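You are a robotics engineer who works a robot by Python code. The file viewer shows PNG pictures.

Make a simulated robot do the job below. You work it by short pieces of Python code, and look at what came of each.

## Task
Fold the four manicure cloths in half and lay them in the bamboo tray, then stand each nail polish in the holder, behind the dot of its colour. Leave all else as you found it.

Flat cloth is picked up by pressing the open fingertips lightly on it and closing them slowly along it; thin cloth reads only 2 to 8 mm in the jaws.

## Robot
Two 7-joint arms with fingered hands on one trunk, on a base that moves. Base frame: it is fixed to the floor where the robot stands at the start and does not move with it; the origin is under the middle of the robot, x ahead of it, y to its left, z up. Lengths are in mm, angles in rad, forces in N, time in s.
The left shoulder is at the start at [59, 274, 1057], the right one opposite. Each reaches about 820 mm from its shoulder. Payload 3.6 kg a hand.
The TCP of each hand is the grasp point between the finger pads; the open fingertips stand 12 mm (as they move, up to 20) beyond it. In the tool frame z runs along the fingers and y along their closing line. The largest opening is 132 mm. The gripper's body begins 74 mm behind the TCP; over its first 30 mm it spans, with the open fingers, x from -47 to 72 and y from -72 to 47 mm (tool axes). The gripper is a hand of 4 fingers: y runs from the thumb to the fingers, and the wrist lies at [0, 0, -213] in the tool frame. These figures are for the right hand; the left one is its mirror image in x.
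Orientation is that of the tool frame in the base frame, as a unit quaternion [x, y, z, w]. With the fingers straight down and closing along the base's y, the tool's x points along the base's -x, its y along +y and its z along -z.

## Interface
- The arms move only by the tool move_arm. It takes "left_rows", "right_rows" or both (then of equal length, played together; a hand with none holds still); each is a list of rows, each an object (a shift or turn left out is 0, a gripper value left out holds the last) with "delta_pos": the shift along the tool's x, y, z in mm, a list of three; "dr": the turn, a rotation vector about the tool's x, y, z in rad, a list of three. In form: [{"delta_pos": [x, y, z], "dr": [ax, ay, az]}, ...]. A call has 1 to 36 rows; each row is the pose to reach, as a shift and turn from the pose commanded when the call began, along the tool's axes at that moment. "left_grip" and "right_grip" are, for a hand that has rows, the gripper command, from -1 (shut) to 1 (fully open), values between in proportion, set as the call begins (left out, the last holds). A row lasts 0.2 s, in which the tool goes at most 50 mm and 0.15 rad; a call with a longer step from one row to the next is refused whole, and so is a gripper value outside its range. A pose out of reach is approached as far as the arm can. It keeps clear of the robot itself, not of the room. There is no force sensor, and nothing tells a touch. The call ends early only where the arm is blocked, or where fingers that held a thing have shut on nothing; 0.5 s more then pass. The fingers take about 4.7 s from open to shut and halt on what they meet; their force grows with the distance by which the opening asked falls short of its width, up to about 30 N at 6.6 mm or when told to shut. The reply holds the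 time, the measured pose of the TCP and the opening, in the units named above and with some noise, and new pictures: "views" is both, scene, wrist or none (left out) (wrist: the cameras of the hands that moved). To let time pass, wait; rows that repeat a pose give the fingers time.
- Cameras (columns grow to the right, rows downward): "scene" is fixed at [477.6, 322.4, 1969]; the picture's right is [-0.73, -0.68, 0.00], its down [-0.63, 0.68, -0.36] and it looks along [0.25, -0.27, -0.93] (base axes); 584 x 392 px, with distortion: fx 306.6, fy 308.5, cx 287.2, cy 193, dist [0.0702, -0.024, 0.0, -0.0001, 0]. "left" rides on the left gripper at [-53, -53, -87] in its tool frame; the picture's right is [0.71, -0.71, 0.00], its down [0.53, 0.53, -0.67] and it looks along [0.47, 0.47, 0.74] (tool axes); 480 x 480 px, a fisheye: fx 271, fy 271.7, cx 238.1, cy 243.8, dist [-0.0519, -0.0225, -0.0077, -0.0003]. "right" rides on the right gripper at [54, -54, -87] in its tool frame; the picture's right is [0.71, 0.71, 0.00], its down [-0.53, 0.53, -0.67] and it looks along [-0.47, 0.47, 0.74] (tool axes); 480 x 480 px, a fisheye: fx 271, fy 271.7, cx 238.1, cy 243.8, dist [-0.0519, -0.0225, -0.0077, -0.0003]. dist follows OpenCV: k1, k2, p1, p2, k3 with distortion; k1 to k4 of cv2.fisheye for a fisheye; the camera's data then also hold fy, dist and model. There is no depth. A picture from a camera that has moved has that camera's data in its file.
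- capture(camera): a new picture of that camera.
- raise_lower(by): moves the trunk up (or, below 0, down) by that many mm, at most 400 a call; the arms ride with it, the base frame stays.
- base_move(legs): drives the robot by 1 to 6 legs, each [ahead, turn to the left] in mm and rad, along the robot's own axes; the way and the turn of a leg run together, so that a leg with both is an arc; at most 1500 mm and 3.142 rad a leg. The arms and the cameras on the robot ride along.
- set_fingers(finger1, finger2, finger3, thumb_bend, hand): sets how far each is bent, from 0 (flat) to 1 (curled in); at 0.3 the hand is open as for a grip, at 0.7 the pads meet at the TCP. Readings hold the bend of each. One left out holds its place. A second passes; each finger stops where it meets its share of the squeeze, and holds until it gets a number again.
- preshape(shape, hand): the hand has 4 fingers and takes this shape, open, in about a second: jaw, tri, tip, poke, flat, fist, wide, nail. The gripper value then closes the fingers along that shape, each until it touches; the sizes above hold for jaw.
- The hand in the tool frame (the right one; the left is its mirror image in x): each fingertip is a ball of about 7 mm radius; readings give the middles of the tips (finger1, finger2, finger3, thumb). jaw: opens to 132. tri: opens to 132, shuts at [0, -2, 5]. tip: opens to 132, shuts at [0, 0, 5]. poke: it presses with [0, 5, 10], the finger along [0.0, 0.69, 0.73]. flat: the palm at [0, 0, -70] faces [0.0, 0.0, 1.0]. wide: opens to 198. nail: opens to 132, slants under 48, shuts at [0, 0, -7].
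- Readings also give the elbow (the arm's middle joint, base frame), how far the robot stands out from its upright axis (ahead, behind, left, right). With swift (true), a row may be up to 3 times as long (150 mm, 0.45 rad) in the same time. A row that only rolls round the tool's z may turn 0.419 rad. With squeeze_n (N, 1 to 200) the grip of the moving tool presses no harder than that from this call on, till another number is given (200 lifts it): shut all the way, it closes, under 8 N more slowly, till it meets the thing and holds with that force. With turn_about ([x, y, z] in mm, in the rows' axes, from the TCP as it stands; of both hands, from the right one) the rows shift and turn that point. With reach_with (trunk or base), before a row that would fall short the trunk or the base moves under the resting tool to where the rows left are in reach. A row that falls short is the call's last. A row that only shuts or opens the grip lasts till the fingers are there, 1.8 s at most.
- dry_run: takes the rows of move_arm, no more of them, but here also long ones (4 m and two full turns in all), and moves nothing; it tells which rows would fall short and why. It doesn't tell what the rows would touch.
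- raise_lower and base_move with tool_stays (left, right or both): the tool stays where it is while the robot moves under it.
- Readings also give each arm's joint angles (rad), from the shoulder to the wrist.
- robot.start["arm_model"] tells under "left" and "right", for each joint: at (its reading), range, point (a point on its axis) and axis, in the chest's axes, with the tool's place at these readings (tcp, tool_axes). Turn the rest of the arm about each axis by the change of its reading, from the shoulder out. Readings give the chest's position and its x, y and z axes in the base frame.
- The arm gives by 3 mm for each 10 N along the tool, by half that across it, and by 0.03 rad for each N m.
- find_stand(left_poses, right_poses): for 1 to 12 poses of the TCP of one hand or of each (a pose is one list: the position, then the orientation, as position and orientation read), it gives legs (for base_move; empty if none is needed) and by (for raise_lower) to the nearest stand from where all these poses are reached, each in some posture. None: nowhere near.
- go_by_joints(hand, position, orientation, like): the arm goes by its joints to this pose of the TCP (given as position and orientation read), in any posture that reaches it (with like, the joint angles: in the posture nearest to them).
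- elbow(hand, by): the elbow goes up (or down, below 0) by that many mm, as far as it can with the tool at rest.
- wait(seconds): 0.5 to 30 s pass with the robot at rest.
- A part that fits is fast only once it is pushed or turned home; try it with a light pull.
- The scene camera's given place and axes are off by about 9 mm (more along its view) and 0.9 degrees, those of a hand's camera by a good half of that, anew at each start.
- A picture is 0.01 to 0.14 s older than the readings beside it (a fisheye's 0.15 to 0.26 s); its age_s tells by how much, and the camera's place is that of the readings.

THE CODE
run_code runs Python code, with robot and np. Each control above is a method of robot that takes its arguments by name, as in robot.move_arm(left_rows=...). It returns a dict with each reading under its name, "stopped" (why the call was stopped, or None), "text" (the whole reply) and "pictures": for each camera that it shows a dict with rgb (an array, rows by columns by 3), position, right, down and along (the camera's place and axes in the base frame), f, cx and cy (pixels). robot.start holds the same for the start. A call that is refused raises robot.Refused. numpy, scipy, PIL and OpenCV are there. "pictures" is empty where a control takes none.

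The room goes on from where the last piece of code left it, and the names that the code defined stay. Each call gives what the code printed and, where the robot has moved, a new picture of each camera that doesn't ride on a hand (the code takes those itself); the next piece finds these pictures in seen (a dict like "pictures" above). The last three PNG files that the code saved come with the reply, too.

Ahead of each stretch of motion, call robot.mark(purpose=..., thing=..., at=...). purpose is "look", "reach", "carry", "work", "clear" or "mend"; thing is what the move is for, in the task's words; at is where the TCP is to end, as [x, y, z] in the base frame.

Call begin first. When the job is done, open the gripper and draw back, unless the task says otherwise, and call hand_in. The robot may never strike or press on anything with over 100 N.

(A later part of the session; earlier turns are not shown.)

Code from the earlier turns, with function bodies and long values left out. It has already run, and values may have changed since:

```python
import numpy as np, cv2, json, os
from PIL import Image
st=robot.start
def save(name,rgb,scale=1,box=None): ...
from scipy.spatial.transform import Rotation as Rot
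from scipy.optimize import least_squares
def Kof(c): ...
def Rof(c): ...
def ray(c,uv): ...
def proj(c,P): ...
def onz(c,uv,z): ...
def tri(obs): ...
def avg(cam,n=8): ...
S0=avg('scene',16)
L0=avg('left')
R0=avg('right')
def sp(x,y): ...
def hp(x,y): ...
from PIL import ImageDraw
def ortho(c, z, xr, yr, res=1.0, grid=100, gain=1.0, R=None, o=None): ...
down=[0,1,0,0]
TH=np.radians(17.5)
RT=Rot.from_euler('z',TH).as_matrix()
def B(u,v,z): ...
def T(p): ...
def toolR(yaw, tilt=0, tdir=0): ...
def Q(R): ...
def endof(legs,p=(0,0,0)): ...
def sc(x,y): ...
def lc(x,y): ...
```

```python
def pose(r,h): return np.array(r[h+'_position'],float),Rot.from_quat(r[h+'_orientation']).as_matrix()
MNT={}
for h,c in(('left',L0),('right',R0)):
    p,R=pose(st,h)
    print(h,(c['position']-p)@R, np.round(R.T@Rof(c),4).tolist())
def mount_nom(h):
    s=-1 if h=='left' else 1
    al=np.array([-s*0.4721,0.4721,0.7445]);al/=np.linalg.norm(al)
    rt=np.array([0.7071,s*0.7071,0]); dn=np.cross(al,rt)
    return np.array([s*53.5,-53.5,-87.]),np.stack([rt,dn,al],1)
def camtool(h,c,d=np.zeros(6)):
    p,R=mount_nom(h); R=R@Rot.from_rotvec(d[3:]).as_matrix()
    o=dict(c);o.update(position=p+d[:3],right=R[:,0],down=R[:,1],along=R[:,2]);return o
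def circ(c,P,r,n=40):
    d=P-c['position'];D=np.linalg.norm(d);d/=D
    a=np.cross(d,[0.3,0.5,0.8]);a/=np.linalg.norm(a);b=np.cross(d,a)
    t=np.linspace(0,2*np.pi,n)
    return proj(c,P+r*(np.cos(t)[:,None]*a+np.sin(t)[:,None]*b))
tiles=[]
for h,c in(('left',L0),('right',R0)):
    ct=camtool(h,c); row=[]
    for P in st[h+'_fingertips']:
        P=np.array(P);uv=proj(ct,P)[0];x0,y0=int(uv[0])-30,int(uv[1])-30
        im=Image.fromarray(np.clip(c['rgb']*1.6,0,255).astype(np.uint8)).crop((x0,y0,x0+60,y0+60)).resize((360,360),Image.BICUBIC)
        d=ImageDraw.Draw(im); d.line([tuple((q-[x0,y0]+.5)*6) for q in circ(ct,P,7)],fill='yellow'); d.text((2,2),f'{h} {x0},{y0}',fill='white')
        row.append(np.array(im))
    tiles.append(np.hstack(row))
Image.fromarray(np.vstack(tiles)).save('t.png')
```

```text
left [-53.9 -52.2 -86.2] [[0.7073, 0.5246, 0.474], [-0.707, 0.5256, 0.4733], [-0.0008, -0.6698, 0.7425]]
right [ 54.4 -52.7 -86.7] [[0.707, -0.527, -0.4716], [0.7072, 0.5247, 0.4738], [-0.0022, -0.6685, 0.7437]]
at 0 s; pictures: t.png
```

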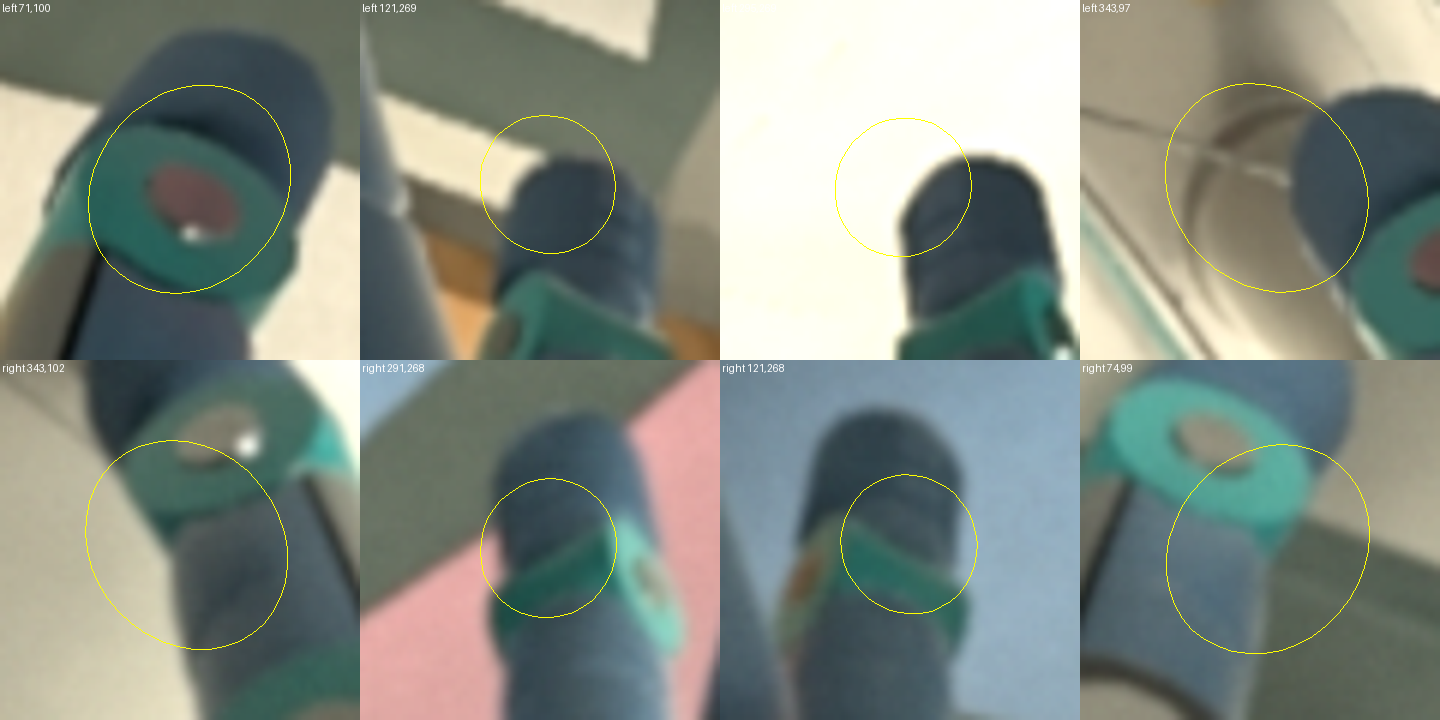

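```python
def tipobs(h,c,tips,d):
    return None
TIP={'left':[(109.2,122),(156.8,306),(337,305.5),(394.5,128.5)],'right':[(373.5,108),(325.7,287.5),(148.5,287.3),(102.5,107.5)]}
TP={'left':np.array([[-72.8,0,5],[0,72.8,5],[72.8,0,5],[0,-72.8,5]]),'right':np.array([[72.3,0,5],[0,72.3,5],[-72.3,0,5],[0,-72.3,5]])}
MD={}
tiles=[]
for h,c in(('left',L0),('right',R0)):
    f=lambda d: np.r_[(proj(camtool(h,c,d),TP[h])-TIP[h]).ravel()/1.0,d[:3]/5,d[3:]/0.009]
    s=least_squares(f,np.zeros(6));MD[h]=s.x;print(h,s.x[:3],np.degrees(s.x[3:]),s.fun[:8])
    ct=camtool(h,c,s.x); row=[]
    for P in TP[h]:
        uv=proj(ct,P)[0];x0,y0=int(uv[0])-30,int(uv[1])-30
        im=Image.fromarray(np.clip(c['rgb']*1.6,0,255).astype(np.uint8)).crop((x0,y0,x0+60,y0+60)).resize((360,360),Image.BICUBIC)
        d=ImageDraw.Draw(im); d.line([tuple((q-[x0,y0]+.5)*6) for q in circ(ct,P,7)],fill='yellow'); d.text((2,2),f'{h} {uv}',fill='red')
        row.append(np.array(im))
    tiles.append(np.hstack(row))
Image.fromarray(np.vstack(tiles)).save('t.png')
def crops(items,name,half=12,z=10,gain=1.4,cols=6):
    ts=[]
    for c,uv,lab in items:
        x0,y0=int(round(uv[0]))-half,int(round(uv[1]))-half
        im=Image.fromarray(np.clip(c['rgb']*gain,0,255).astype(np.uint8)).crop((x0,y0,x0+2*half,y0+2*half)).resize((2*half*z,2*half*z),Image.BICUBIC)
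        d=ImageDraw.Draw(im);q=(np.array(uv)-[x0,y0]+.5)*z
        d.ellipse([q[0]-2,q[1]-2,q[0]+2,q[1]+2],fill='red'); d.text((2,2),f'{lab} {np.array(uv)}',fill='yellow'); ts.append(np.array(im))
    while len(ts)%cols: ts.append(np.zeros_like(ts[0]))
    Image.fromarray(np.vstack([np.hstack(ts[i:i+cols]) for i in range(0,len(ts),cols)])).save(name)
OBS=[('pFL','S0',sp(513,734)),('pFL','L0',hp(148,155)),('pNR','S0',sp(815,642)),('pNR','L0',hp(678,19)),('pNR','R0',hp(701,533)),
('pFR','S0',sp(618,543)),('pFR','R0',hp(494,693)),('wFR','S0',sp(490,785)),('wFR','L0',hp(129,225)),('wNR','S0',sp(706,890)),('wNR','L0',hp(446,343)),
('bNL','S0',sp(831,597)),('bNL','R0',hp(640,510)),('bNR','S0',sp(904,423)),('bNR','R0',hp(247,342)),('bFL','S0',sp(634,507)),('bFL','R0',hp(451,686))]
crops([(globals()[b],c,a+b) for a,b,c in OBS],'c.png')
```

```text
left [-0.7  7.7  5.7] [ 0.7  0.  -0.2] [-0.8 -0.   0.8 -0.5 -0.1 -0.5  0.1  0.5]
right [-6.4  6.4 -1.8] [ 0.   0.1 -0.1] [-0.   0.2  0.1 -0.   0.3 -0.2 -0.3  0. ]
at 0 s; pictures: t.png, c.png
```

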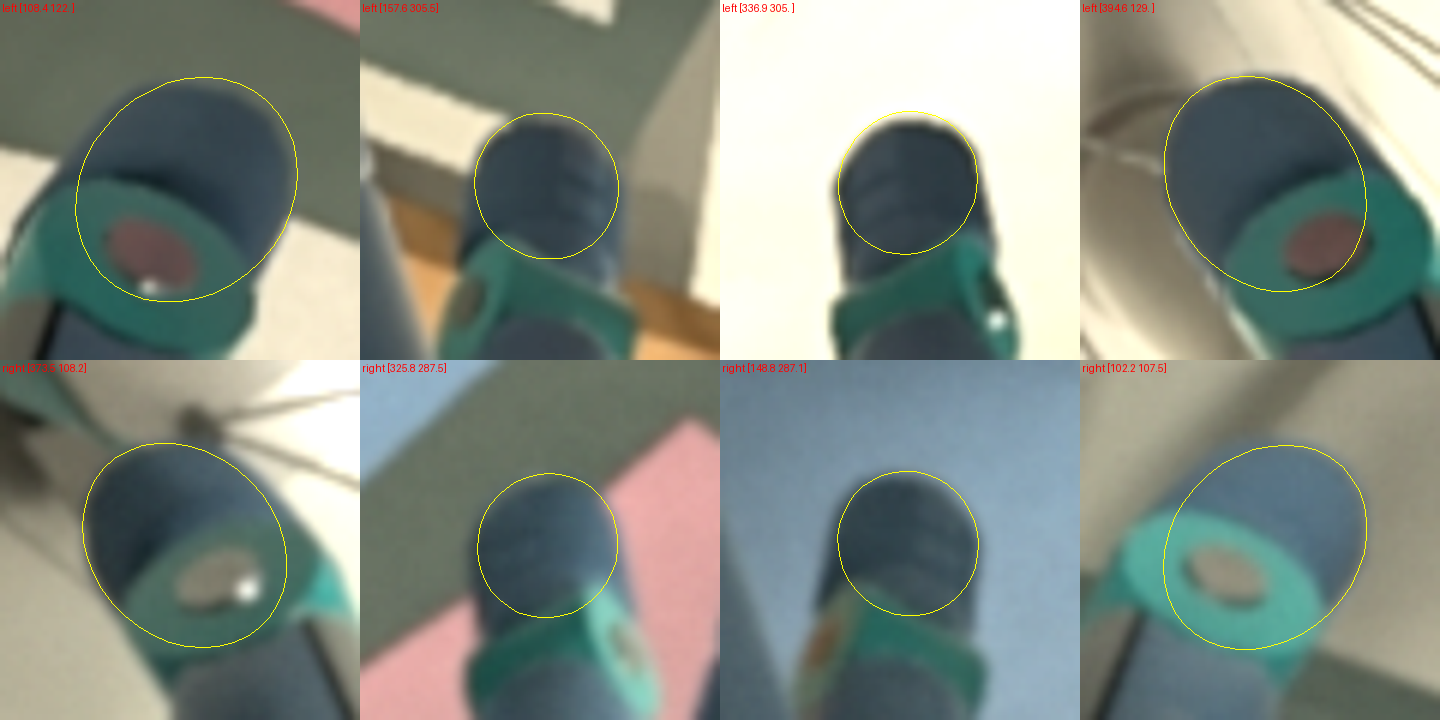

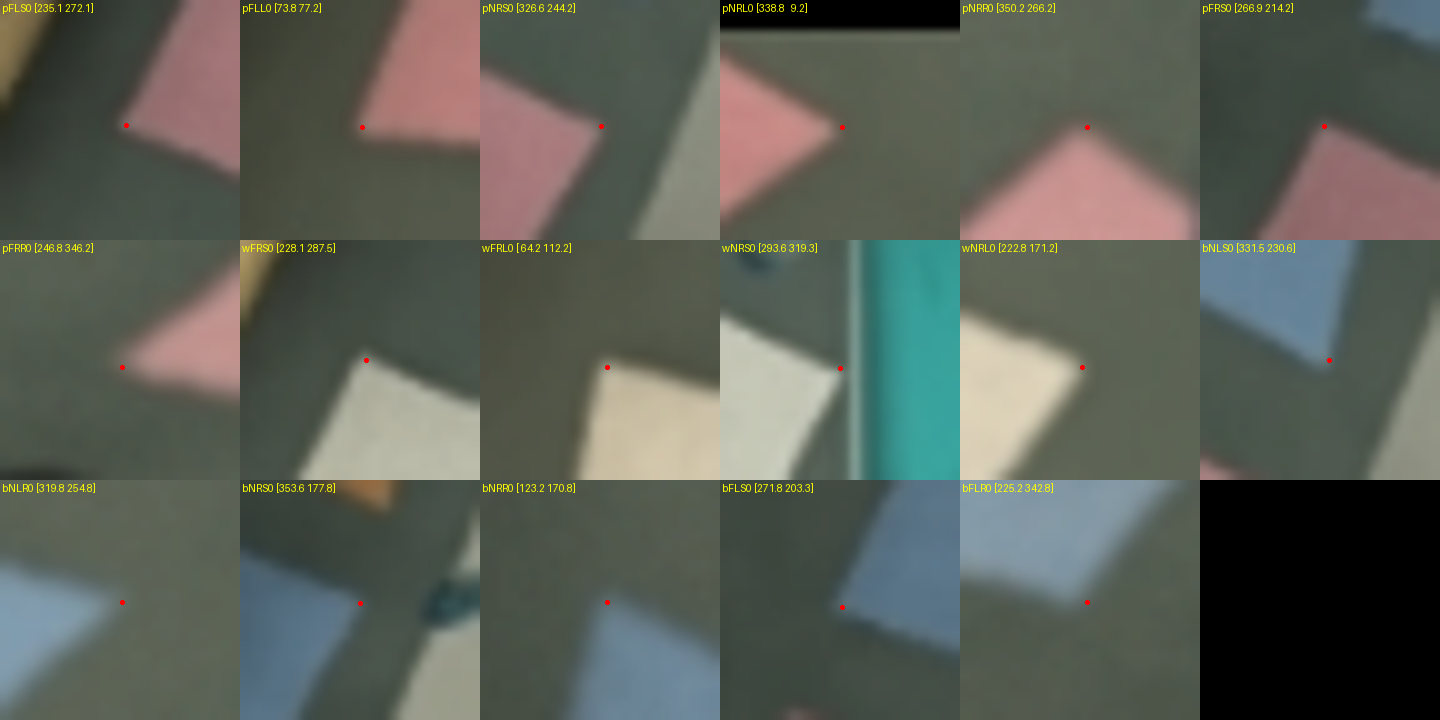

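```python
ps=[robot.capture(camera='left')['pictures']['left'] for i in range(4)]
print([p['position'] for p in ps],[np.round(p['along'],4).tolist() for p in ps])
PICS={'S0':('scene',S0),'L0':('left',L0),'R0':('right',R0)}
def toolpose(h,c):
    pm,Rm=mount_nom(h); R=Rof(c)@Rm.T; return c['position']-R@pm,R
def corr(h,c,cal,extra=np.zeros(6)):
    o=dict(c)
    if h=='scene':
        d=cal['scene']; R=Rof(c)@Rot.from_rotvec(d[3:]).as_matrix(); p=c['position']+d[:3]
    else:
        p0,R0_=toolpose(h,c); pm,Rm=mount_nom(h); d=cal[h]
        R0_=Rot.from_rotvec(extra[3:]).as_matrix()@R0_
        p=p0+extra[:3]+R0_@(pm+d[:3]); R=R0_@Rm@Rot.from_rotvec(d[3:]).as_matrix()
    o.update(position=p,right=R[:,0],down=R[:,1],along=R[:,2]);return o
OBS=[('pFL','S0',(234.6,272.1)),('pFL','L0',(73.4,77.6)),('pNR','S0',(327,244.3)),('pNR','L0',(338.6,9.4)),('pNR','R0',(349.8,265.7)),
('pFR','S0',(266.9,214)),('pFR','R0',(246,345.6)),('wFR','S0',(227.8,286.6)),('wFR','L0',(63.7,111.4)),('wNR','S0',(293.9,319.7)),('wNR','L0',(223.1,171.1)),
('bNL','S0',(331.4,231.8)),('bNL','R0',(319.4,254.6)),('bNR','S0',(353.8,177.8)),('bNR','R0',(123,169.8)),('bFL','S0',(271.2,203.3)),('bFL','R0',(224,343.2))]
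TIPOBS=[(h,TP[h][i],TIP[h][i]) for h in TIP for i in range(4)]
FREE=set()   # names of points not on the table
def BA(OBS,zprior=None,verbose=True,spic=1.5):
    names=sorted({o[0] for o in OBS}); pics=sorted({o[1] for o in OBS if PICS[o[1]][0]!='scene'})
    P0=[]
    for n in names:
        ob=[(PICS[b][1],uv) for a,b,uv in OBS if a==n]
        P0.append(tri(ob)[0] if n in FREE else onz(ob[0][0],[ob[0][1]],790)[0])
    x0=np.r_[np.zeros(18),790,0,0,np.zeros(6*len(pics)),np.ravel(P0)]
    def un(x):
        cal=dict(scene=x[:6],left=x[6:12],right=x[12:18],z=x[18],tip=x[19:21])
        ex={p:x[21+6*i:27+6*i] for i,p in enumerate(pics)}
        P=x[21+6*len(pics):].reshape(-1,3);return cal,ex,dict(zip(names,P))
    def f(x):
        cal,ex,P=un(x);r=[]
        cs={b:corr(PICS[b][0],PICS[b][1],cal,ex.get(b,np.zeros(6))) for b in {o[1] for o in OBS}}
        for b in sorted(cs):
            oo=[o for o in OBS if o[1]==b]
            r.append(((proj(cs[b],[P[o[0]] for o in oo])-[o[2] for o in oo])/0.6).ravel())
        for h,p,uv in TIPOBS:
            q=np.array(p,float).copy(); rr=np.hypot(*q[:2]); q[:2]*=1+cal['tip'][0]/rr; q[2]+=cal['tip'][1]
            r.append((proj(camtool(h,L0,cal[h]),q)[0]-uv)/1.2)
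        r+=[cal['scene'][:3]/[7,7,12],cal['scene'][3:]/0.012,cal['left'][:3]/5,cal['left'][3:]/0.008,cal['right'][:3]/5,cal['right'][3:]/0.008,cal['tip']/1.0]
        for p in pics: r+=[ex[p][:3]/spic,ex[p][3:]/0.003]
        r.append([(P[n][2]-cal['z'])/0.5 for n in names if n not in FREE])
        if zprior: r.append([(cal['z']-zprior[0])/zprior[1]])
        return np.concatenate(r)
    s=least_squares(f,x0,x_scale='jac',loss='soft_l1',f_scale=2)
    cal,ex,P=un(s.x); cov=np.linalg.inv(s.jac.T@s.jac)
    if verbose:
        for k in('scene','left','right'): print(k,cal[k][:3],np.round(np.degrees(cal[k][3:]),2).tolist())
        print('z',cal['z'],'+-',np.sqrt(cov[18,18]),'tip',cal['tip'],'cost',s.cost,len(s.fun)-len(x0))
        for p in pics: print(p,ex[p][:3],np.round(np.degrees(ex[p][3:]),2).tolist())
        for a,b,uv in OBS:
            e=proj(corr(PICS[b][0],PICS[b][1],cal,ex.get(b,np.zeros(6))),P[a])[0]-uv
            if np.linalg.norm(e)>1.5: print('  big',a,b,e)
    return cal,ex,P
CAL,EX,PT=BA(OBS)
S=corr('scene',S0,CAL)
ortho(S,CAL['z'],(400,1200),(-880,560),1.0,gain=1.4,R=RT,o=np.zeros(3)).save('o.png')
```

```text
[array([ 540.6,  192.8, 1143.7]), array([ 540.6,  192.8, 1143.7]), array([ 540.6,  192.8, 1143.7]), array([ 540.6,  192.8, 1143.7])] [[-0.4704, 0.4738, -0.7444], [-0.4704, 0.4738, -0.7444], [-0.4704, 0.4738, -0.7444], [-0.4704, 0.4738, -0.7444]]
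scene [-2.4  2.6 21.5] [-0.43, 0.22, 0.82]
left [-1.2  7.5  5.3] [0.67, 0.07, -0.11]
right [-6.   5.9 -2.2] [-0.15, 0.23, -0.21]
z 797.4922920624924 +- 3.0541171040339887 tip [0.4 0. ] cost 11.313123644956946 33
L0 [ 0.1 -0.6 -0.7] [-0.03, 0.01, -0.05]
R0 [0.  0.4 0.4] [0.02, -0.03, 0.09]
at 0 s; pictures: o.png
```

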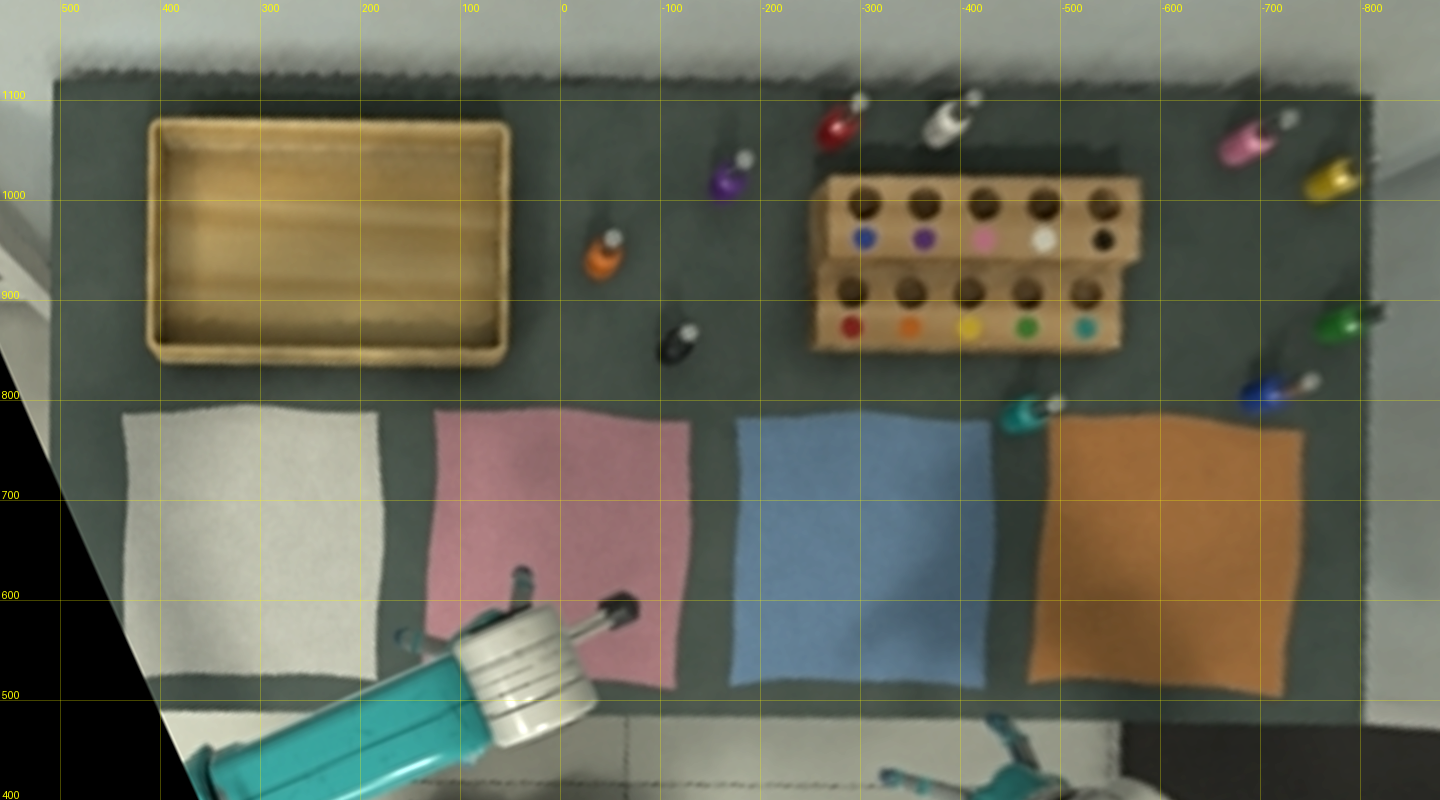

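```python
TH=np.radians(17.05); RT=Rot.from_euler('z',TH).as_matrix()
robot.mark(purpose='reach',thing='orange manicure cloth',at=[float(x) for x in B(648,-605,810)])
r=robot.preshape(shape='tip',hand='left')
r=robot.preshape(shape='tip',hand='right');print(r['text'])
L1=avg('left',4);R1=avg('right',4);S1=avg('scene',6);r1=r
Image.fromarray(np.hstack([L1['rgb'],R1['rgb']])).resize((1600,800),Image.LANCZOS).save('h.png')
save('s.png',S0['rgb'],7,(115,215,245,355))
```

```text
time_s: 1.8
left_position: [486.7, 245.1, 1056.6]
left_orientation: [-0.001, 1.0, 0.001, 0.002]
left_gripper_width: 131.8
left_shape: tip
left_bend: [0.06, 0.3, 0.06, 0.3]
left_fingertips: [[-96.7, -0.7, -9.8], [-0.2, 73.1, 5.1], [96.0, -0.4, -9.2], [-0.5, -73.4, 5.0]]
left_joint angles: [2.096, 1.117, -1.531, 1.506, -1.07, 1.726, -0.735]
left_elbow: [275.9, 436.9, 1213.0]
right_position: [498.5, -197.9, 945.9]
right_orientation: [0.004, 1.0, -0.003, 0.0]
right_gripper_width: 131.8
right_shape: tip
right_bend: [0.06, 0.3, 0.06, 0.24]
right_fingertips: [[95.2, -0.6, -7.8], [-0.8, 71.8, 5.3], [-94.7, 0.5, -7.8], [0.3, -72.0, 5.0]]
right_joint angles: [1.714, 0.972, -1.237, 1.616, 1.796, -1.686, -0.534]
right_elbow: [325.9, -426.9, 1121.9]
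trunk travel left (down, up): [-307.0, 369.0]
robot x, y, heading: [-4.0, -1.8, -0.001]
stands out: [600.0, 250.0, 510.0, 490.0]
chest position: [20.0, -0.1, 1029.8]
chest axes: [[0.9958, 0.0, -0.0913], [0.0, 1.0, 0.0], [0.0913, 0.0, 0.9958]]
at 2 s; pictures: scene, h.png, s.png
```

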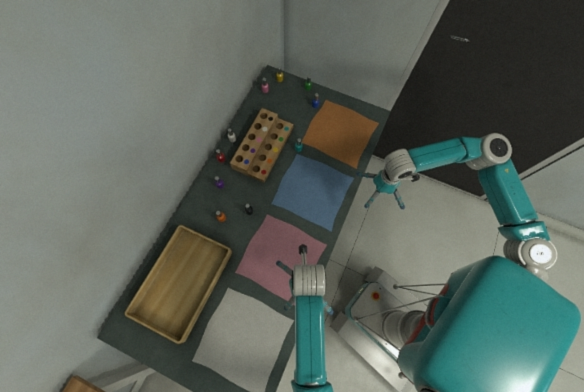

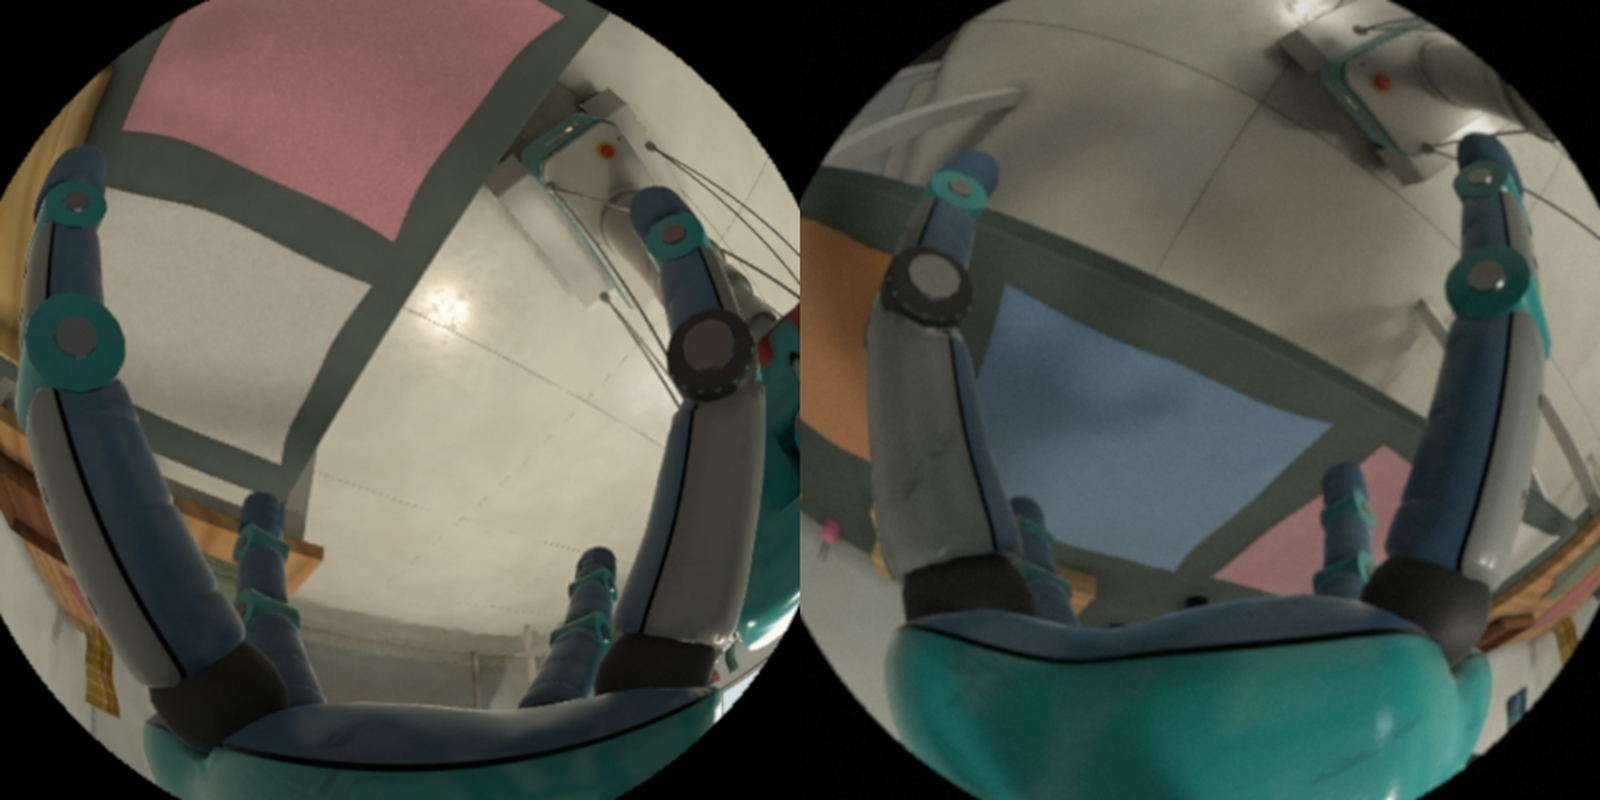

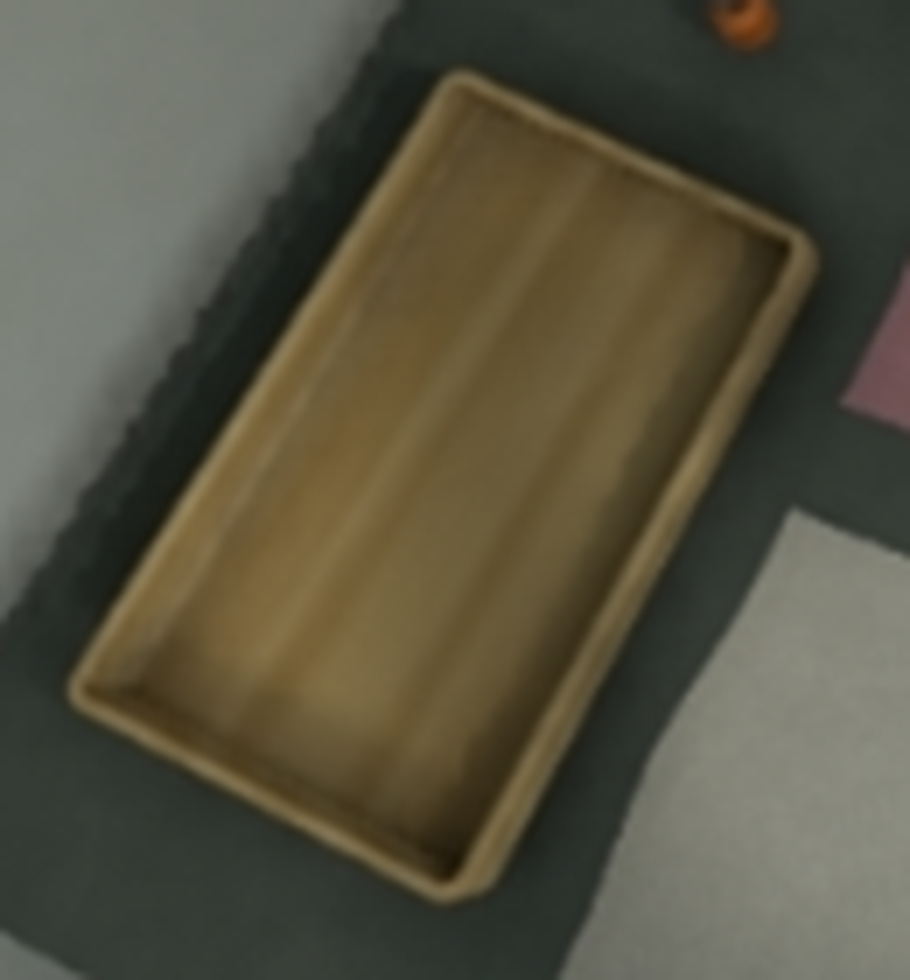

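```python
S=corr('scene',S0,CAL);Lc=corr('left',L0,CAL);Rc=corr('right',R0,CAL)
def line2(c1,uv1,c2,uv2,zs):
    n1=np.cross(*ray(c1,uv1));n2=np.cross(*ray(c2,uv2))
    return np.array([np.linalg.solve(np.array([n1,n2,[0,0,1]]),[n1@c1['position'],n2@c2['position'],z]) for z in zs])
zs=[290,600,760,800,850]
print('L1',line2(S,[sc(180,443),sc(560,345)],Lc,[lc(252,358),lc(490,437)],zs).tolist())
print('L2',line2(S,[sc(180,443),sc(400,605)],Lc,[lc(252,358),lc(600,870)],zs).tolist())
print('Ra',line2(S,[sc(378,284),sc(630,270)],Lc,[lc(552,240),lc(1000,570)],zs).tolist())
print('Rb',line2(S,[sc(378,284),sc(580,322)],Lc,[lc(552,240),lc(1000,650)],zs).tolist())
for z in (750,800,850,900):
    print(z,'band',onz(S,[sc(425,575),sc(640,272)],z)[:,:2].ravel(),'lowcorn',onz(S,[sc(392,650),sc(658,218)],z)[:,:2].ravel())
for x in(50,100,150):
    d=ray(Lc,[lc(875,840),lc(1000,710)]);t=(x-Lc['position'][0])/d[:,0];print(x,(Lc['position']+d*t[:,None]).ravel())
AM=st['arm_model']
def fk(h,q):
    m=AM[h];R=np.eye(3);t=np.zeros(3);pts=[];axs=[]
    for i in range(7):
        p=np.array(m['point'][i]);a=np.array(m['axis'][i]);a=a/np.linalg.norm(a)
        pw=R@p+t;aw=R@a;pts.append(pw);axs.append(aw)
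        Ri=Rot.from_rotvec(aw*(q[i]-m['at'][i])).as_matrix();R=Ri@R;t=Ri@(t-pw)+pw
    return R@np.array(m['tcp'])+t,R@np.array(m['tool_axes']).T,np.array(pts),np.array(axs)
def chest(bu,bv,hd,dz=0,pitch=0.0913):
    Rz=Rot.from_euler('z',TH+hd).as_matrix()
    return B(bu,bv,0)+Rz@np.array([20,0,1029.8+dz]),Rz@Rot.from_euler('y',pitch).as_matrix()
def ik(h,ch,p,R,q0,w=0.02):
    pc=(p-ch[0])@ch[1];Rc_=ch[1].T@R;rg=np.array(AM[h]['range']);q=np.array(q0,float)
    for it in range(80):
        a,b,pts,axs=fk(h,q)
        e=np.r_[(pc-a)/300,Rot.from_matrix(Rc_@b.T).as_rotvec()]
        J=np.vstack([np.cross(axs,a-pts).T/300,axs.T])
        dq=J.T@np.linalg.solve(J@J.T+1e-3*np.eye(6),e)
        n=np.abs(dq).max()
        q=np.clip(q+dq*min(1,0.2/max(n,1e-9)),rg[:,0]+.02,rg[:,1]-.02)
        if np.linalg.norm(e)<1e-3:break
    a,b,pts,axs=fk(h,q)
    return q,np.linalg.norm(pc-a),ch[1]@pts[3]+ch[0]
for h in('left','right'):
    a,b,pts,axs=fk(h,r1[h+'_joint angles']);print(h,a,b.round(2).tolist())
QL=np.array(r1['left_joint angles']);QR=np.array(r1['right_joint angles'])
def test(base,pl,Rl,pr,Rr,ql=None,qr=None,lab=''):
    ch=chest(*base)
    a=ik('left',ch,pl,Rl,QL if ql is None else ql);b=ik('right',ch,pr,Rr,QR if qr is None else qr)
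    print(lab,base,'L',np.round(a[0],2).tolist(),round(a[1],1),T(a[2]),'R',np.round(b[0],2).tolist(),round(b[1],1),T(b[2]));return a[0],b[0]
d2r=np.radians
Rv=toolR(TH+np.pi)
for base in[(290,-150,d2r(-33)),(290,-180,d2r(-30)),(300,-220,d2r(-28))]:
    test(base,B(648,-497,810),Rv,B(645,-713,810),Rv,lab='orange')
for base in[(320,170,0),(335,170,0),(335,200,0)]:
    for tl in(30,40):
        Rt=toolR(TH+np.pi,d2r(tl),TH);test(base,B(1035,339,940),Rt,B(1035,123,940),Rt,lab=f'tray{tl}')
```

```text
L1 [[176.3741914938802, 85.06788252309488, 290.0], [143.99341982720185, 1.8358881179667426, 600.0], [127.28076348310981, -41.12256060726069, 760.0], [123.10259939708679, -51.86217278856754, 800.0], [117.87989428955802, -65.28668801520111, 850.0]]
L2 [[145.8135621765906, 111.02154641652643, 290.0], [113.88395663593849, 139.00451608990286, 600.0], [97.40416022786006, 153.4473391471294, 760.0], [93.28421112584051, 157.05804491143604, 800.0], [88.13427474831596, 161.57142711681934, 850.0]]
Ra [[101.1244218519022, -181.62220566671434, 290.0], [104.03689416445084, -156.06708780537795, 600.0], [105.540105680605, -142.8773495543656, 760.0], [105.91590855964357, -139.5799149916125, 800.0], [106.38566215844175, -135.45812178817116, 850.0]]
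Rb [[13.396756755779581, -222.3263532283392, 290.0], [-3.8299082554832937, -186.23957439599658, 600.0], [-12.721090196780255, -167.61414015994876, 760.0], [-14.943885682104499, -162.9577816009368, 800.0], [-17.72238003875977, -157.13733340217186, 850.0]]
750 band [  93.6  124.5   88.9 -158.1] lowcorn [  84.9  179.3   99.6 -202. ]
800 band [ 109.   132.6  104.5 -138.6] lowcorn [ 100.6  185.2  114.7 -180.7]
850 band [ 124.4  140.6  120.  -119.1] lowcorn [ 116.3  191.1  129.9 -159.5]
900 band [139.8 148.7 135.6 -99.6] lowcorn [ 132.1  196.9  145.  -138.3]
50 [  50.    14.7  765.1   50.  -103.3  761.3]
100 [100.   33.6 803.1 100.  -72.4 799.6]
150 [150.   52.5 841.  150.  -41.5 838. ]
left [461.3 245.6  70.8] [[-1.0, -0.0, 0.1], [-0.0, 1.0, 0.0], [-0.1, 0.0, -1.0]]
right [ 482.8 -197.8  -38.3] [[-1.0, 0.01, 0.09], [0.01, 1.0, -0.0], [-0.09, -0.0, -1.0]]
orange (290, -150, np.float64(-0.5759586531581288)) L [1.99, 0.03, -1.87, 0.88, -0.93, 1.23, 1.65] 0.0 [ 646.4 -219.  1103.9] R [1.47, 0.82, -1.26, 1.08, 1.57, -1.52, -2.98] 0.1 [ 357.8 -679.6 1037.3]
orange (290, -180, np.float64(-0.5235987755982988)) L [2.02, 0.07, -1.87, 1.02, -0.95, 1.18, 1.68] 0.0 [ 654.6 -223.7 1118.1] R [1.44, 0.92, -1.26, 1.29, 1.58, -1.51, -2.98] 0.0 [ 356.3 -723.9 1040.9]
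orange (300, -220, np.float64(-0.4886921905584123)) L [2.07, 0.16, -1.88, 1.26, -0.98, 1.09, 1.77] 0.0 [ 677.1 -234.5 1141.6] R [1.41, 1.0, -1.26, 1.51, 1.58, -1.49, -2.83] 0.0 [ 362.8 -773.6 1044.4]
tray30 (320, 170, 0) L [1.92, 0.62, -1.77, 0.92, -1.4, 1.04, 0.72] 0.0 [ 677.9  482.9 1142.5] R [1.85, 0.2, -1.34, 0.44, 1.4, -1.24, -2.48] 0.0 [ 679.3  -21.  1094. ]
tray40 (320, 170, 0) L [1.93, 0.71, -1.8, 1.18, -1.66, 0.89, 1.0] 0.0 [ 670.1  510.7 1151.6] R [1.81, 0.38, -1.42, 0.88, 1.22, -1.13, -2.15] 0.0 [ 689.   -77.1 1098.3]
tray30 (335, 170, 0) L [1.94, 0.67, -1.78, 1.05, -1.43, 1.03, 0.8] 0.0 [ 687.7  497.3 1152.1] R [1.83, 0.31, -1.35, 0.69, 1.37, -1.27, -2.34] 0.0 [ 700.8  -54.  1099.4]
tray40 (335, 170, 0) L [1.95, 0.76, -1.81, 1.28, -1.7, 0.9, 1.07] 0.0 [ 680.1  521.4 1158.2] R [1.81, 0.43, -1.43, 1.0, 1.2, -1.16, -2.07] 0.0 [ 704.2  -91.9 1103. ]
tray30 (335, 200, 0) L [1.95, 0.6, -1.78, 1.0, -1.42, 1.04, 0.82] 0.0 [ 691.6  503.3 1150.3] R [1.8, 0.41, -1.35, 0.82, 1.36, -1.27, -2.31] 0.0 [ 704.4  -58.7 1101.1]
tray40 (335, 200, 0) L [1.96, 0.68, -1.81, 1.23, -1.69, 0.91, 1.1] 0.0 [ 685.5  527.7 1158.1] R [1.79, 0.52, -1.43, 1.09, 1.19, -1.16, -2.07] 0.0 [ 703.9  -91.6 1104.1]
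at 2 s; pictures: none, as the robot has not moved
```

```python
LAST=r1;CMD={}
def sync(r):
    global LAST
    LAST=r
    for h in('left','right'): CMD[h]=pose(r,h)
sync(r1)
def basepose(r=None):
    r=r or LAST;x,y,h=r['robot x, y, heading'];t=T([x,y,0]);return t[0],t[1],h-TH
def biarc(goal,sg=(1,1),x0=None):
    p=basepose()
    def f(x):
        e=endof([(x[0],x[1]),(x[2],x[3])],p);return [e[0]-goal[0],e[1]-goal[1],(e[2]-goal[2])*500,0.01*(abs(x[0])-abs(x[2]))]
    s=least_squares(f,x0 if x0 is not None else [150*sg[0],0.01,150*sg[1],0.01]);x=s.x
    return [[float(x[0]),float(x[1])],[float(x[2]),float(x[3])]]
def show(r=None):
    r=r or LAST
    b=basepose(r);print('t',r['time_s'],'stopped',r['stopped'],'base',np.array([b[0],b[1],np.degrees(b[2])]),'chest z',r['chest position'][2],r['chest axes'][2][0])
    for h in('left','right'):
        p,R=pose(r,h);print(' ',h,T(p),'cmd-meas',T(CMD[h][0]-p),'z',np.round(T(R[:,2]),3).tolist(),'yaw',round(np.degrees(np.arctan2(R[1,1],R[0,1])-TH),1),'w',r[h+'_gripper_width'],'bend',r[h+'_bend'],'tips',r[h+'_fingertips'],'q',np.round(r[h+'_joint angles'],2).tolist(),'elb',T(r[h+'_elbow']))
legs=biarc((295,-175,d2r(-30.5)));print(legs,endof(legs[:1],basepose()))
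robot.mark(purpose='reach',thing='orange manicure cloth',at=[float(x) for x in B(648,-605,810)])
r=robot.base_move(legs=legs);sync(r);show();print(r['text'][:300])
L2=avg('left',4);R2=avg('right',4);S2=avg('scene',6);r2=r
Image.fromarray(np.hstack([L2['rgb'],R2['rgb']])).resize((1600,800),Image.LANCZOS).save('h.png')
```

```text
[[173.9964582845977, -0.3410146679810519], [173.9964582845977, 0.10726788358781472]] (np.float64(150.09878672174835), np.float64(-78.82626369195334), np.float64(-0.6395933054460852))
t 4.8 stopped None base [ 298.3 -175.5  -30.2] chest z 1029.8 0.0886
  left [ 843.8 -207.7 1057.5] cmd-meas [0. 0. 0.] z [0.006, -0.001, -1.0] yaw 60.0 w 131.8 bend [0.06, 0.3, 0.06, 0.3] tips [[-96.7, -0.7, -9.8], [-0.2, 73.1, 5.1], [96.0, -0.4, -9.2], [-0.5, -73.4, 5.0]] q [2.1, 1.12, -1.53, 1.5, -1.07, 1.73, -0.74] elb [ 757.8   63.5 1213. ]
  right [ 630.1 -596.1  946. ] cmd-meas [0. 0. 0.] z [-0.001, -0.006, -1.0] yaw 59.3 w 131.8 bend [0.05, 0.3, 0.05, 0.3] tips [[96.1, 0.2, -9.4], [-0.8, 71.8, 5.3], [-95.8, 0.1, -8.9], [0.3, -72.0, 5.0]] q [1.71, 0.97, -1.24, 1.62, 1.8, -1.69, -0.53] elb [ 366.5 -708.7 1122.1]
time_s: 4.8
left_position: [867.6, 48.8, 1057.5]
left_orientation: [0.113, 0.994, 0.001, 0.003]
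left_gripper_width: 131.8
left_shape: tip
left_bend: [0.06, 0.3, 0.06, 0.3]
left_fingertips: [[-96.7, -0.7, -9.8], [-0.2, 73.1, 5.1], [96.0, -0.4, -9.2], [-0.5, -73.4, 5.0]]
left_joint angles: [2.096, 1.1
at 5 s; pictures: scene, h.png
```

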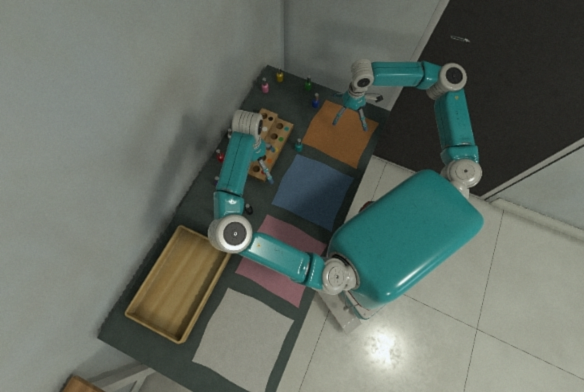

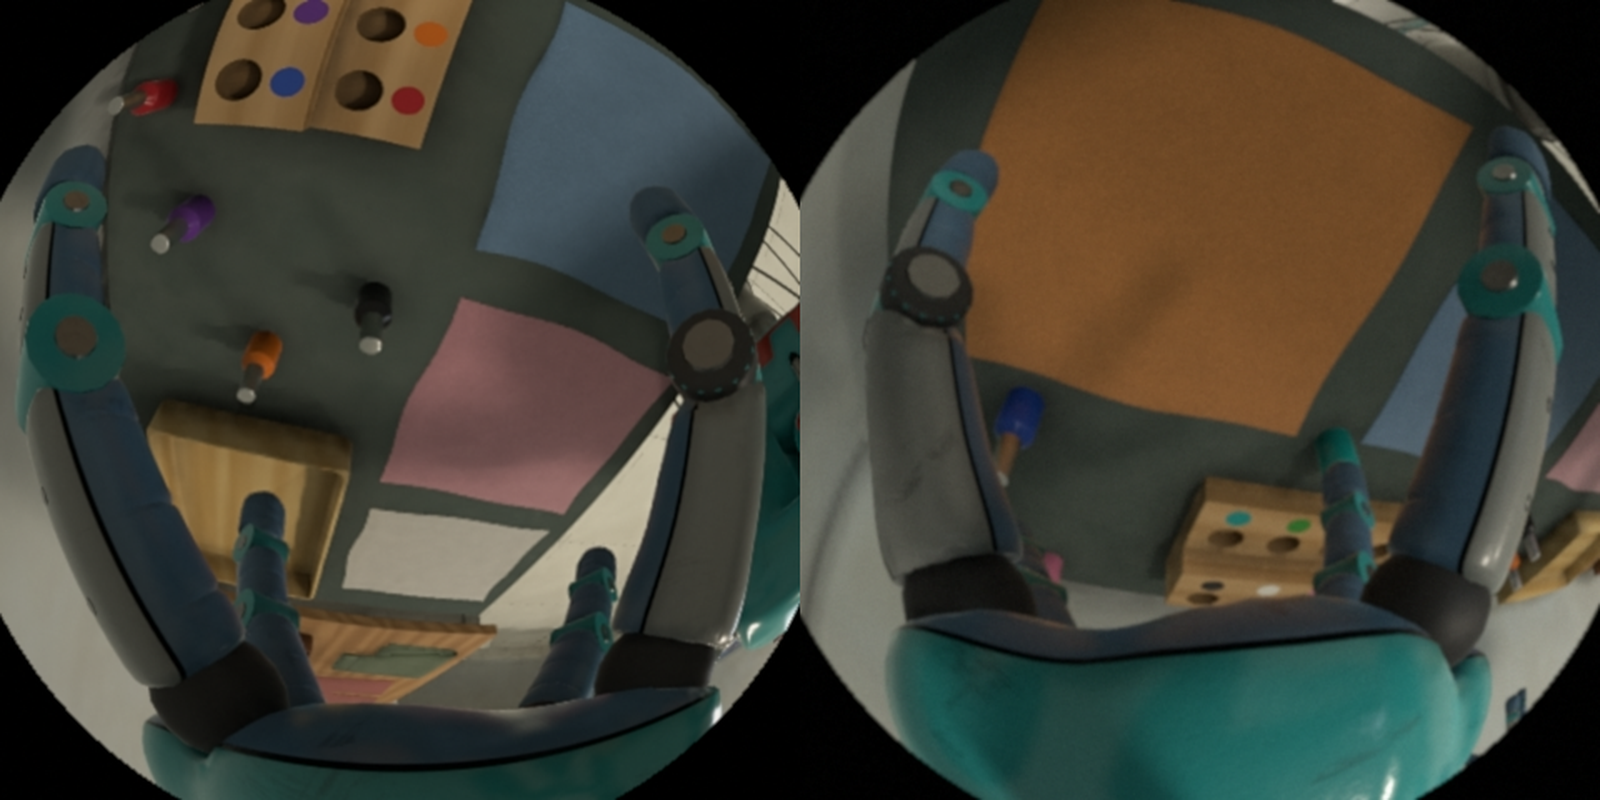

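```python
PICS['L2']=('left',L2);PICS['R2']=('right',R2)
def h6(x,y,right=False): return ((x-(800 if right else 0)+.5)*0.6-.5,(y+.5)*0.6-.5)
def refc(c,uv,w=4):
    im=c['rgb'].astype(np.float32);x,y=int(round(uv[0])),int(round(uv[1]))
    pa=im[max(y-w,0):y+w+1,max(x-w,0):x+w+1].reshape(-1,3);pa=pa-pa.mean(0)
    d=np.linalg.svd(pa,full_matrices=False)[2][0]
    g=np.ascontiguousarray((im@d).astype(np.float32))
    try: return tuple(cv2.cornerSubPix(g,np.array([[uv]],np.float32),(w,w),(1,1),(3,50,0.01))[0,0].astype(float))
    except Exception: return uv
def refd(c,uv,w=8,thr=None):
    # centre of a coloured blob
    z=4;x0,y0=int(round(uv[0]))-2*w,int(round(uv[1]))-2*w
    im=np.array(Image.fromarray(c['rgb']).crop((x0,y0,x0+4*w+1,y0+4*w+1)).resize(((4*w+1)*z,)*2,Image.BICUBIC)).astype(float)
    cx,cy=int((uv[0]-x0+.5)*z),int((uv[1]-y0+.5)*z)
    col=im[cy-3:cy+4,cx-3:cx+4].mean((0,1));D=np.linalg.norm(im-col,axis=2)
    t=thr or 0.5*np.median(D)
    n,lab=cv2.connectedComponents((D<t).astype(np.uint8));m=lab==lab[cy,cx]
    yy,xx=np.nonzero(m);return ((xx.mean()+.5)/z-.5+x0,(yy.mean()+.5)/z-.5+y0)
new=[('bFL','L2',h6(477,249)),('pFR','L2',h6(461,297)),('pFL','L2',h6(381,482)),('pNL','L2',h6(565,514)),('wFR','L2',h6(371,508)),('wFL','L2',h6(343,587)),('wNL','L2',h6(482,602)),('wNR','L2',h6(548,531)),
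('oNL','R2',h6(1473,127,1)),('oFL','R2',h6(1297,436,1)),('bFR','R2',h6(1362,442,1)),('pFR','R2',h6(1547,478,1)),
('pNL','L0',hp(474,290)),('wNL','L0',hp(338,558)),('wFL','S0',sp(370,1025)),('oNL','S0',sp(913,390)),('oFL','S0',sp(731,302)),('bFR','S0',sp(717,345)),('oNR','S0',sp(986,242)),('oFR','S0',sp(812,165))]
new=[(a,b,refc(PICS[b][1],uv,3 if b=='S0' else 4)) for a,b,uv in new]
def s7(x,y): return ((x+.5)/7-.5+200,(y+.5)/7-.5+55)
DS=dict(red=s7(446,820),orange=s7(487,742),yellow=s7(528,663),green=s7(567,589),teal=s7(605,516),blue=s7(325,748),purple=s7(370,668),pink=s7(412,593),white=s7(453,518),black=s7(493,445))
dots=[('d'+k,'S0',refd(S0,v,3)) for k,v in DS.items()]
dots+=[('d'+k,'L2',refd(L2,h6(*v),8)) for k,v in dict(red=(408,101),orange=(430,34),blue=(287,82)).items()]
dots+=[('d'+k,'R2',refd(R2,h6(*v,1),6)) for k,v in dict(teal=(1238,519),green=(1299,526),black=(1213,586),white=(1268,591)).items()]
crops([(PICS[b][1],c,a+b) for a,b,c in new+dots],'c.png',z=8,cols=8)
FREE|={'d'+k for k in DS}
OBS2=OBS+new+[d for d in dots if d[0] not in('dyellow','dpurple','dpink')]
CAL,EX,PT=BA(OBS2)
for k,v in PT.items():print(k,T(v))
```

```text
scene [-0.9  3.  11.6] [-0.48, 0.44, 0.93]
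left [-1.4  7.3  5.3] [0.54, 0.06, -0.01]
right [-6.3  5.5 -2.1] [-0.23, 0.49, -0.23]
z 800.1569166002678 +- 2.193679047553712 tip [ 0.5 -0. ] cost 26.03211370726369 64
L0 [-1.2 -0.9 -0.7] [-0.05, 0.09, -0.12]
L2 [ 1.2 -1.8 -0.3] [0.0, -0.04, 0.0]
R0 [-1.   2.6  0.3] [0.1, 0.02, 0.24]
R2 [1.  0.3 0.5] [-0.06, -0.05, -0.02]
  big oFL S0 [1.7 2. ]
bFL [ 776.7 -167.   800.5]
bFR [ 775.8 -421.9  800.1]
bNL [ 512.5 -163.1  800.1]
bNR [ 510.7 -414.   800.1]
dblack [ 937.6 -499.   853.2]
dblue [ 937.5 -270.7  856.8]
dgreen [ 862.  -441.7  824.4]
dorange [ 861.6 -328.4  823.2]
dred [ 861.8 -271.   825.7]
dteal [ 861.7 -498.3  824.7]
dwhite [ 937.6 -442.3  853. ]
oFL [ 781.1 -477.8  800.1]
oFR [ 767.1 -728.4  800.2]
oNL [ 518.1 -458.8  800.1]
oNR [ 503.8 -708.6  800.2]
pFL [784.1 130.7 800.1]
pFR [ 773.1 -121.3  800.1]
pNL [519.3 143.8 800.2]
pNR [ 508.5 -109.3  800.2]
wFL [779.2 439.6 800.1]
wFR [782.6 187.1 800.2]
wNL [514.3 438.7 800.2]
wNR [517.2 186.8 800.2]
at 5 s; pictures: c.png
```

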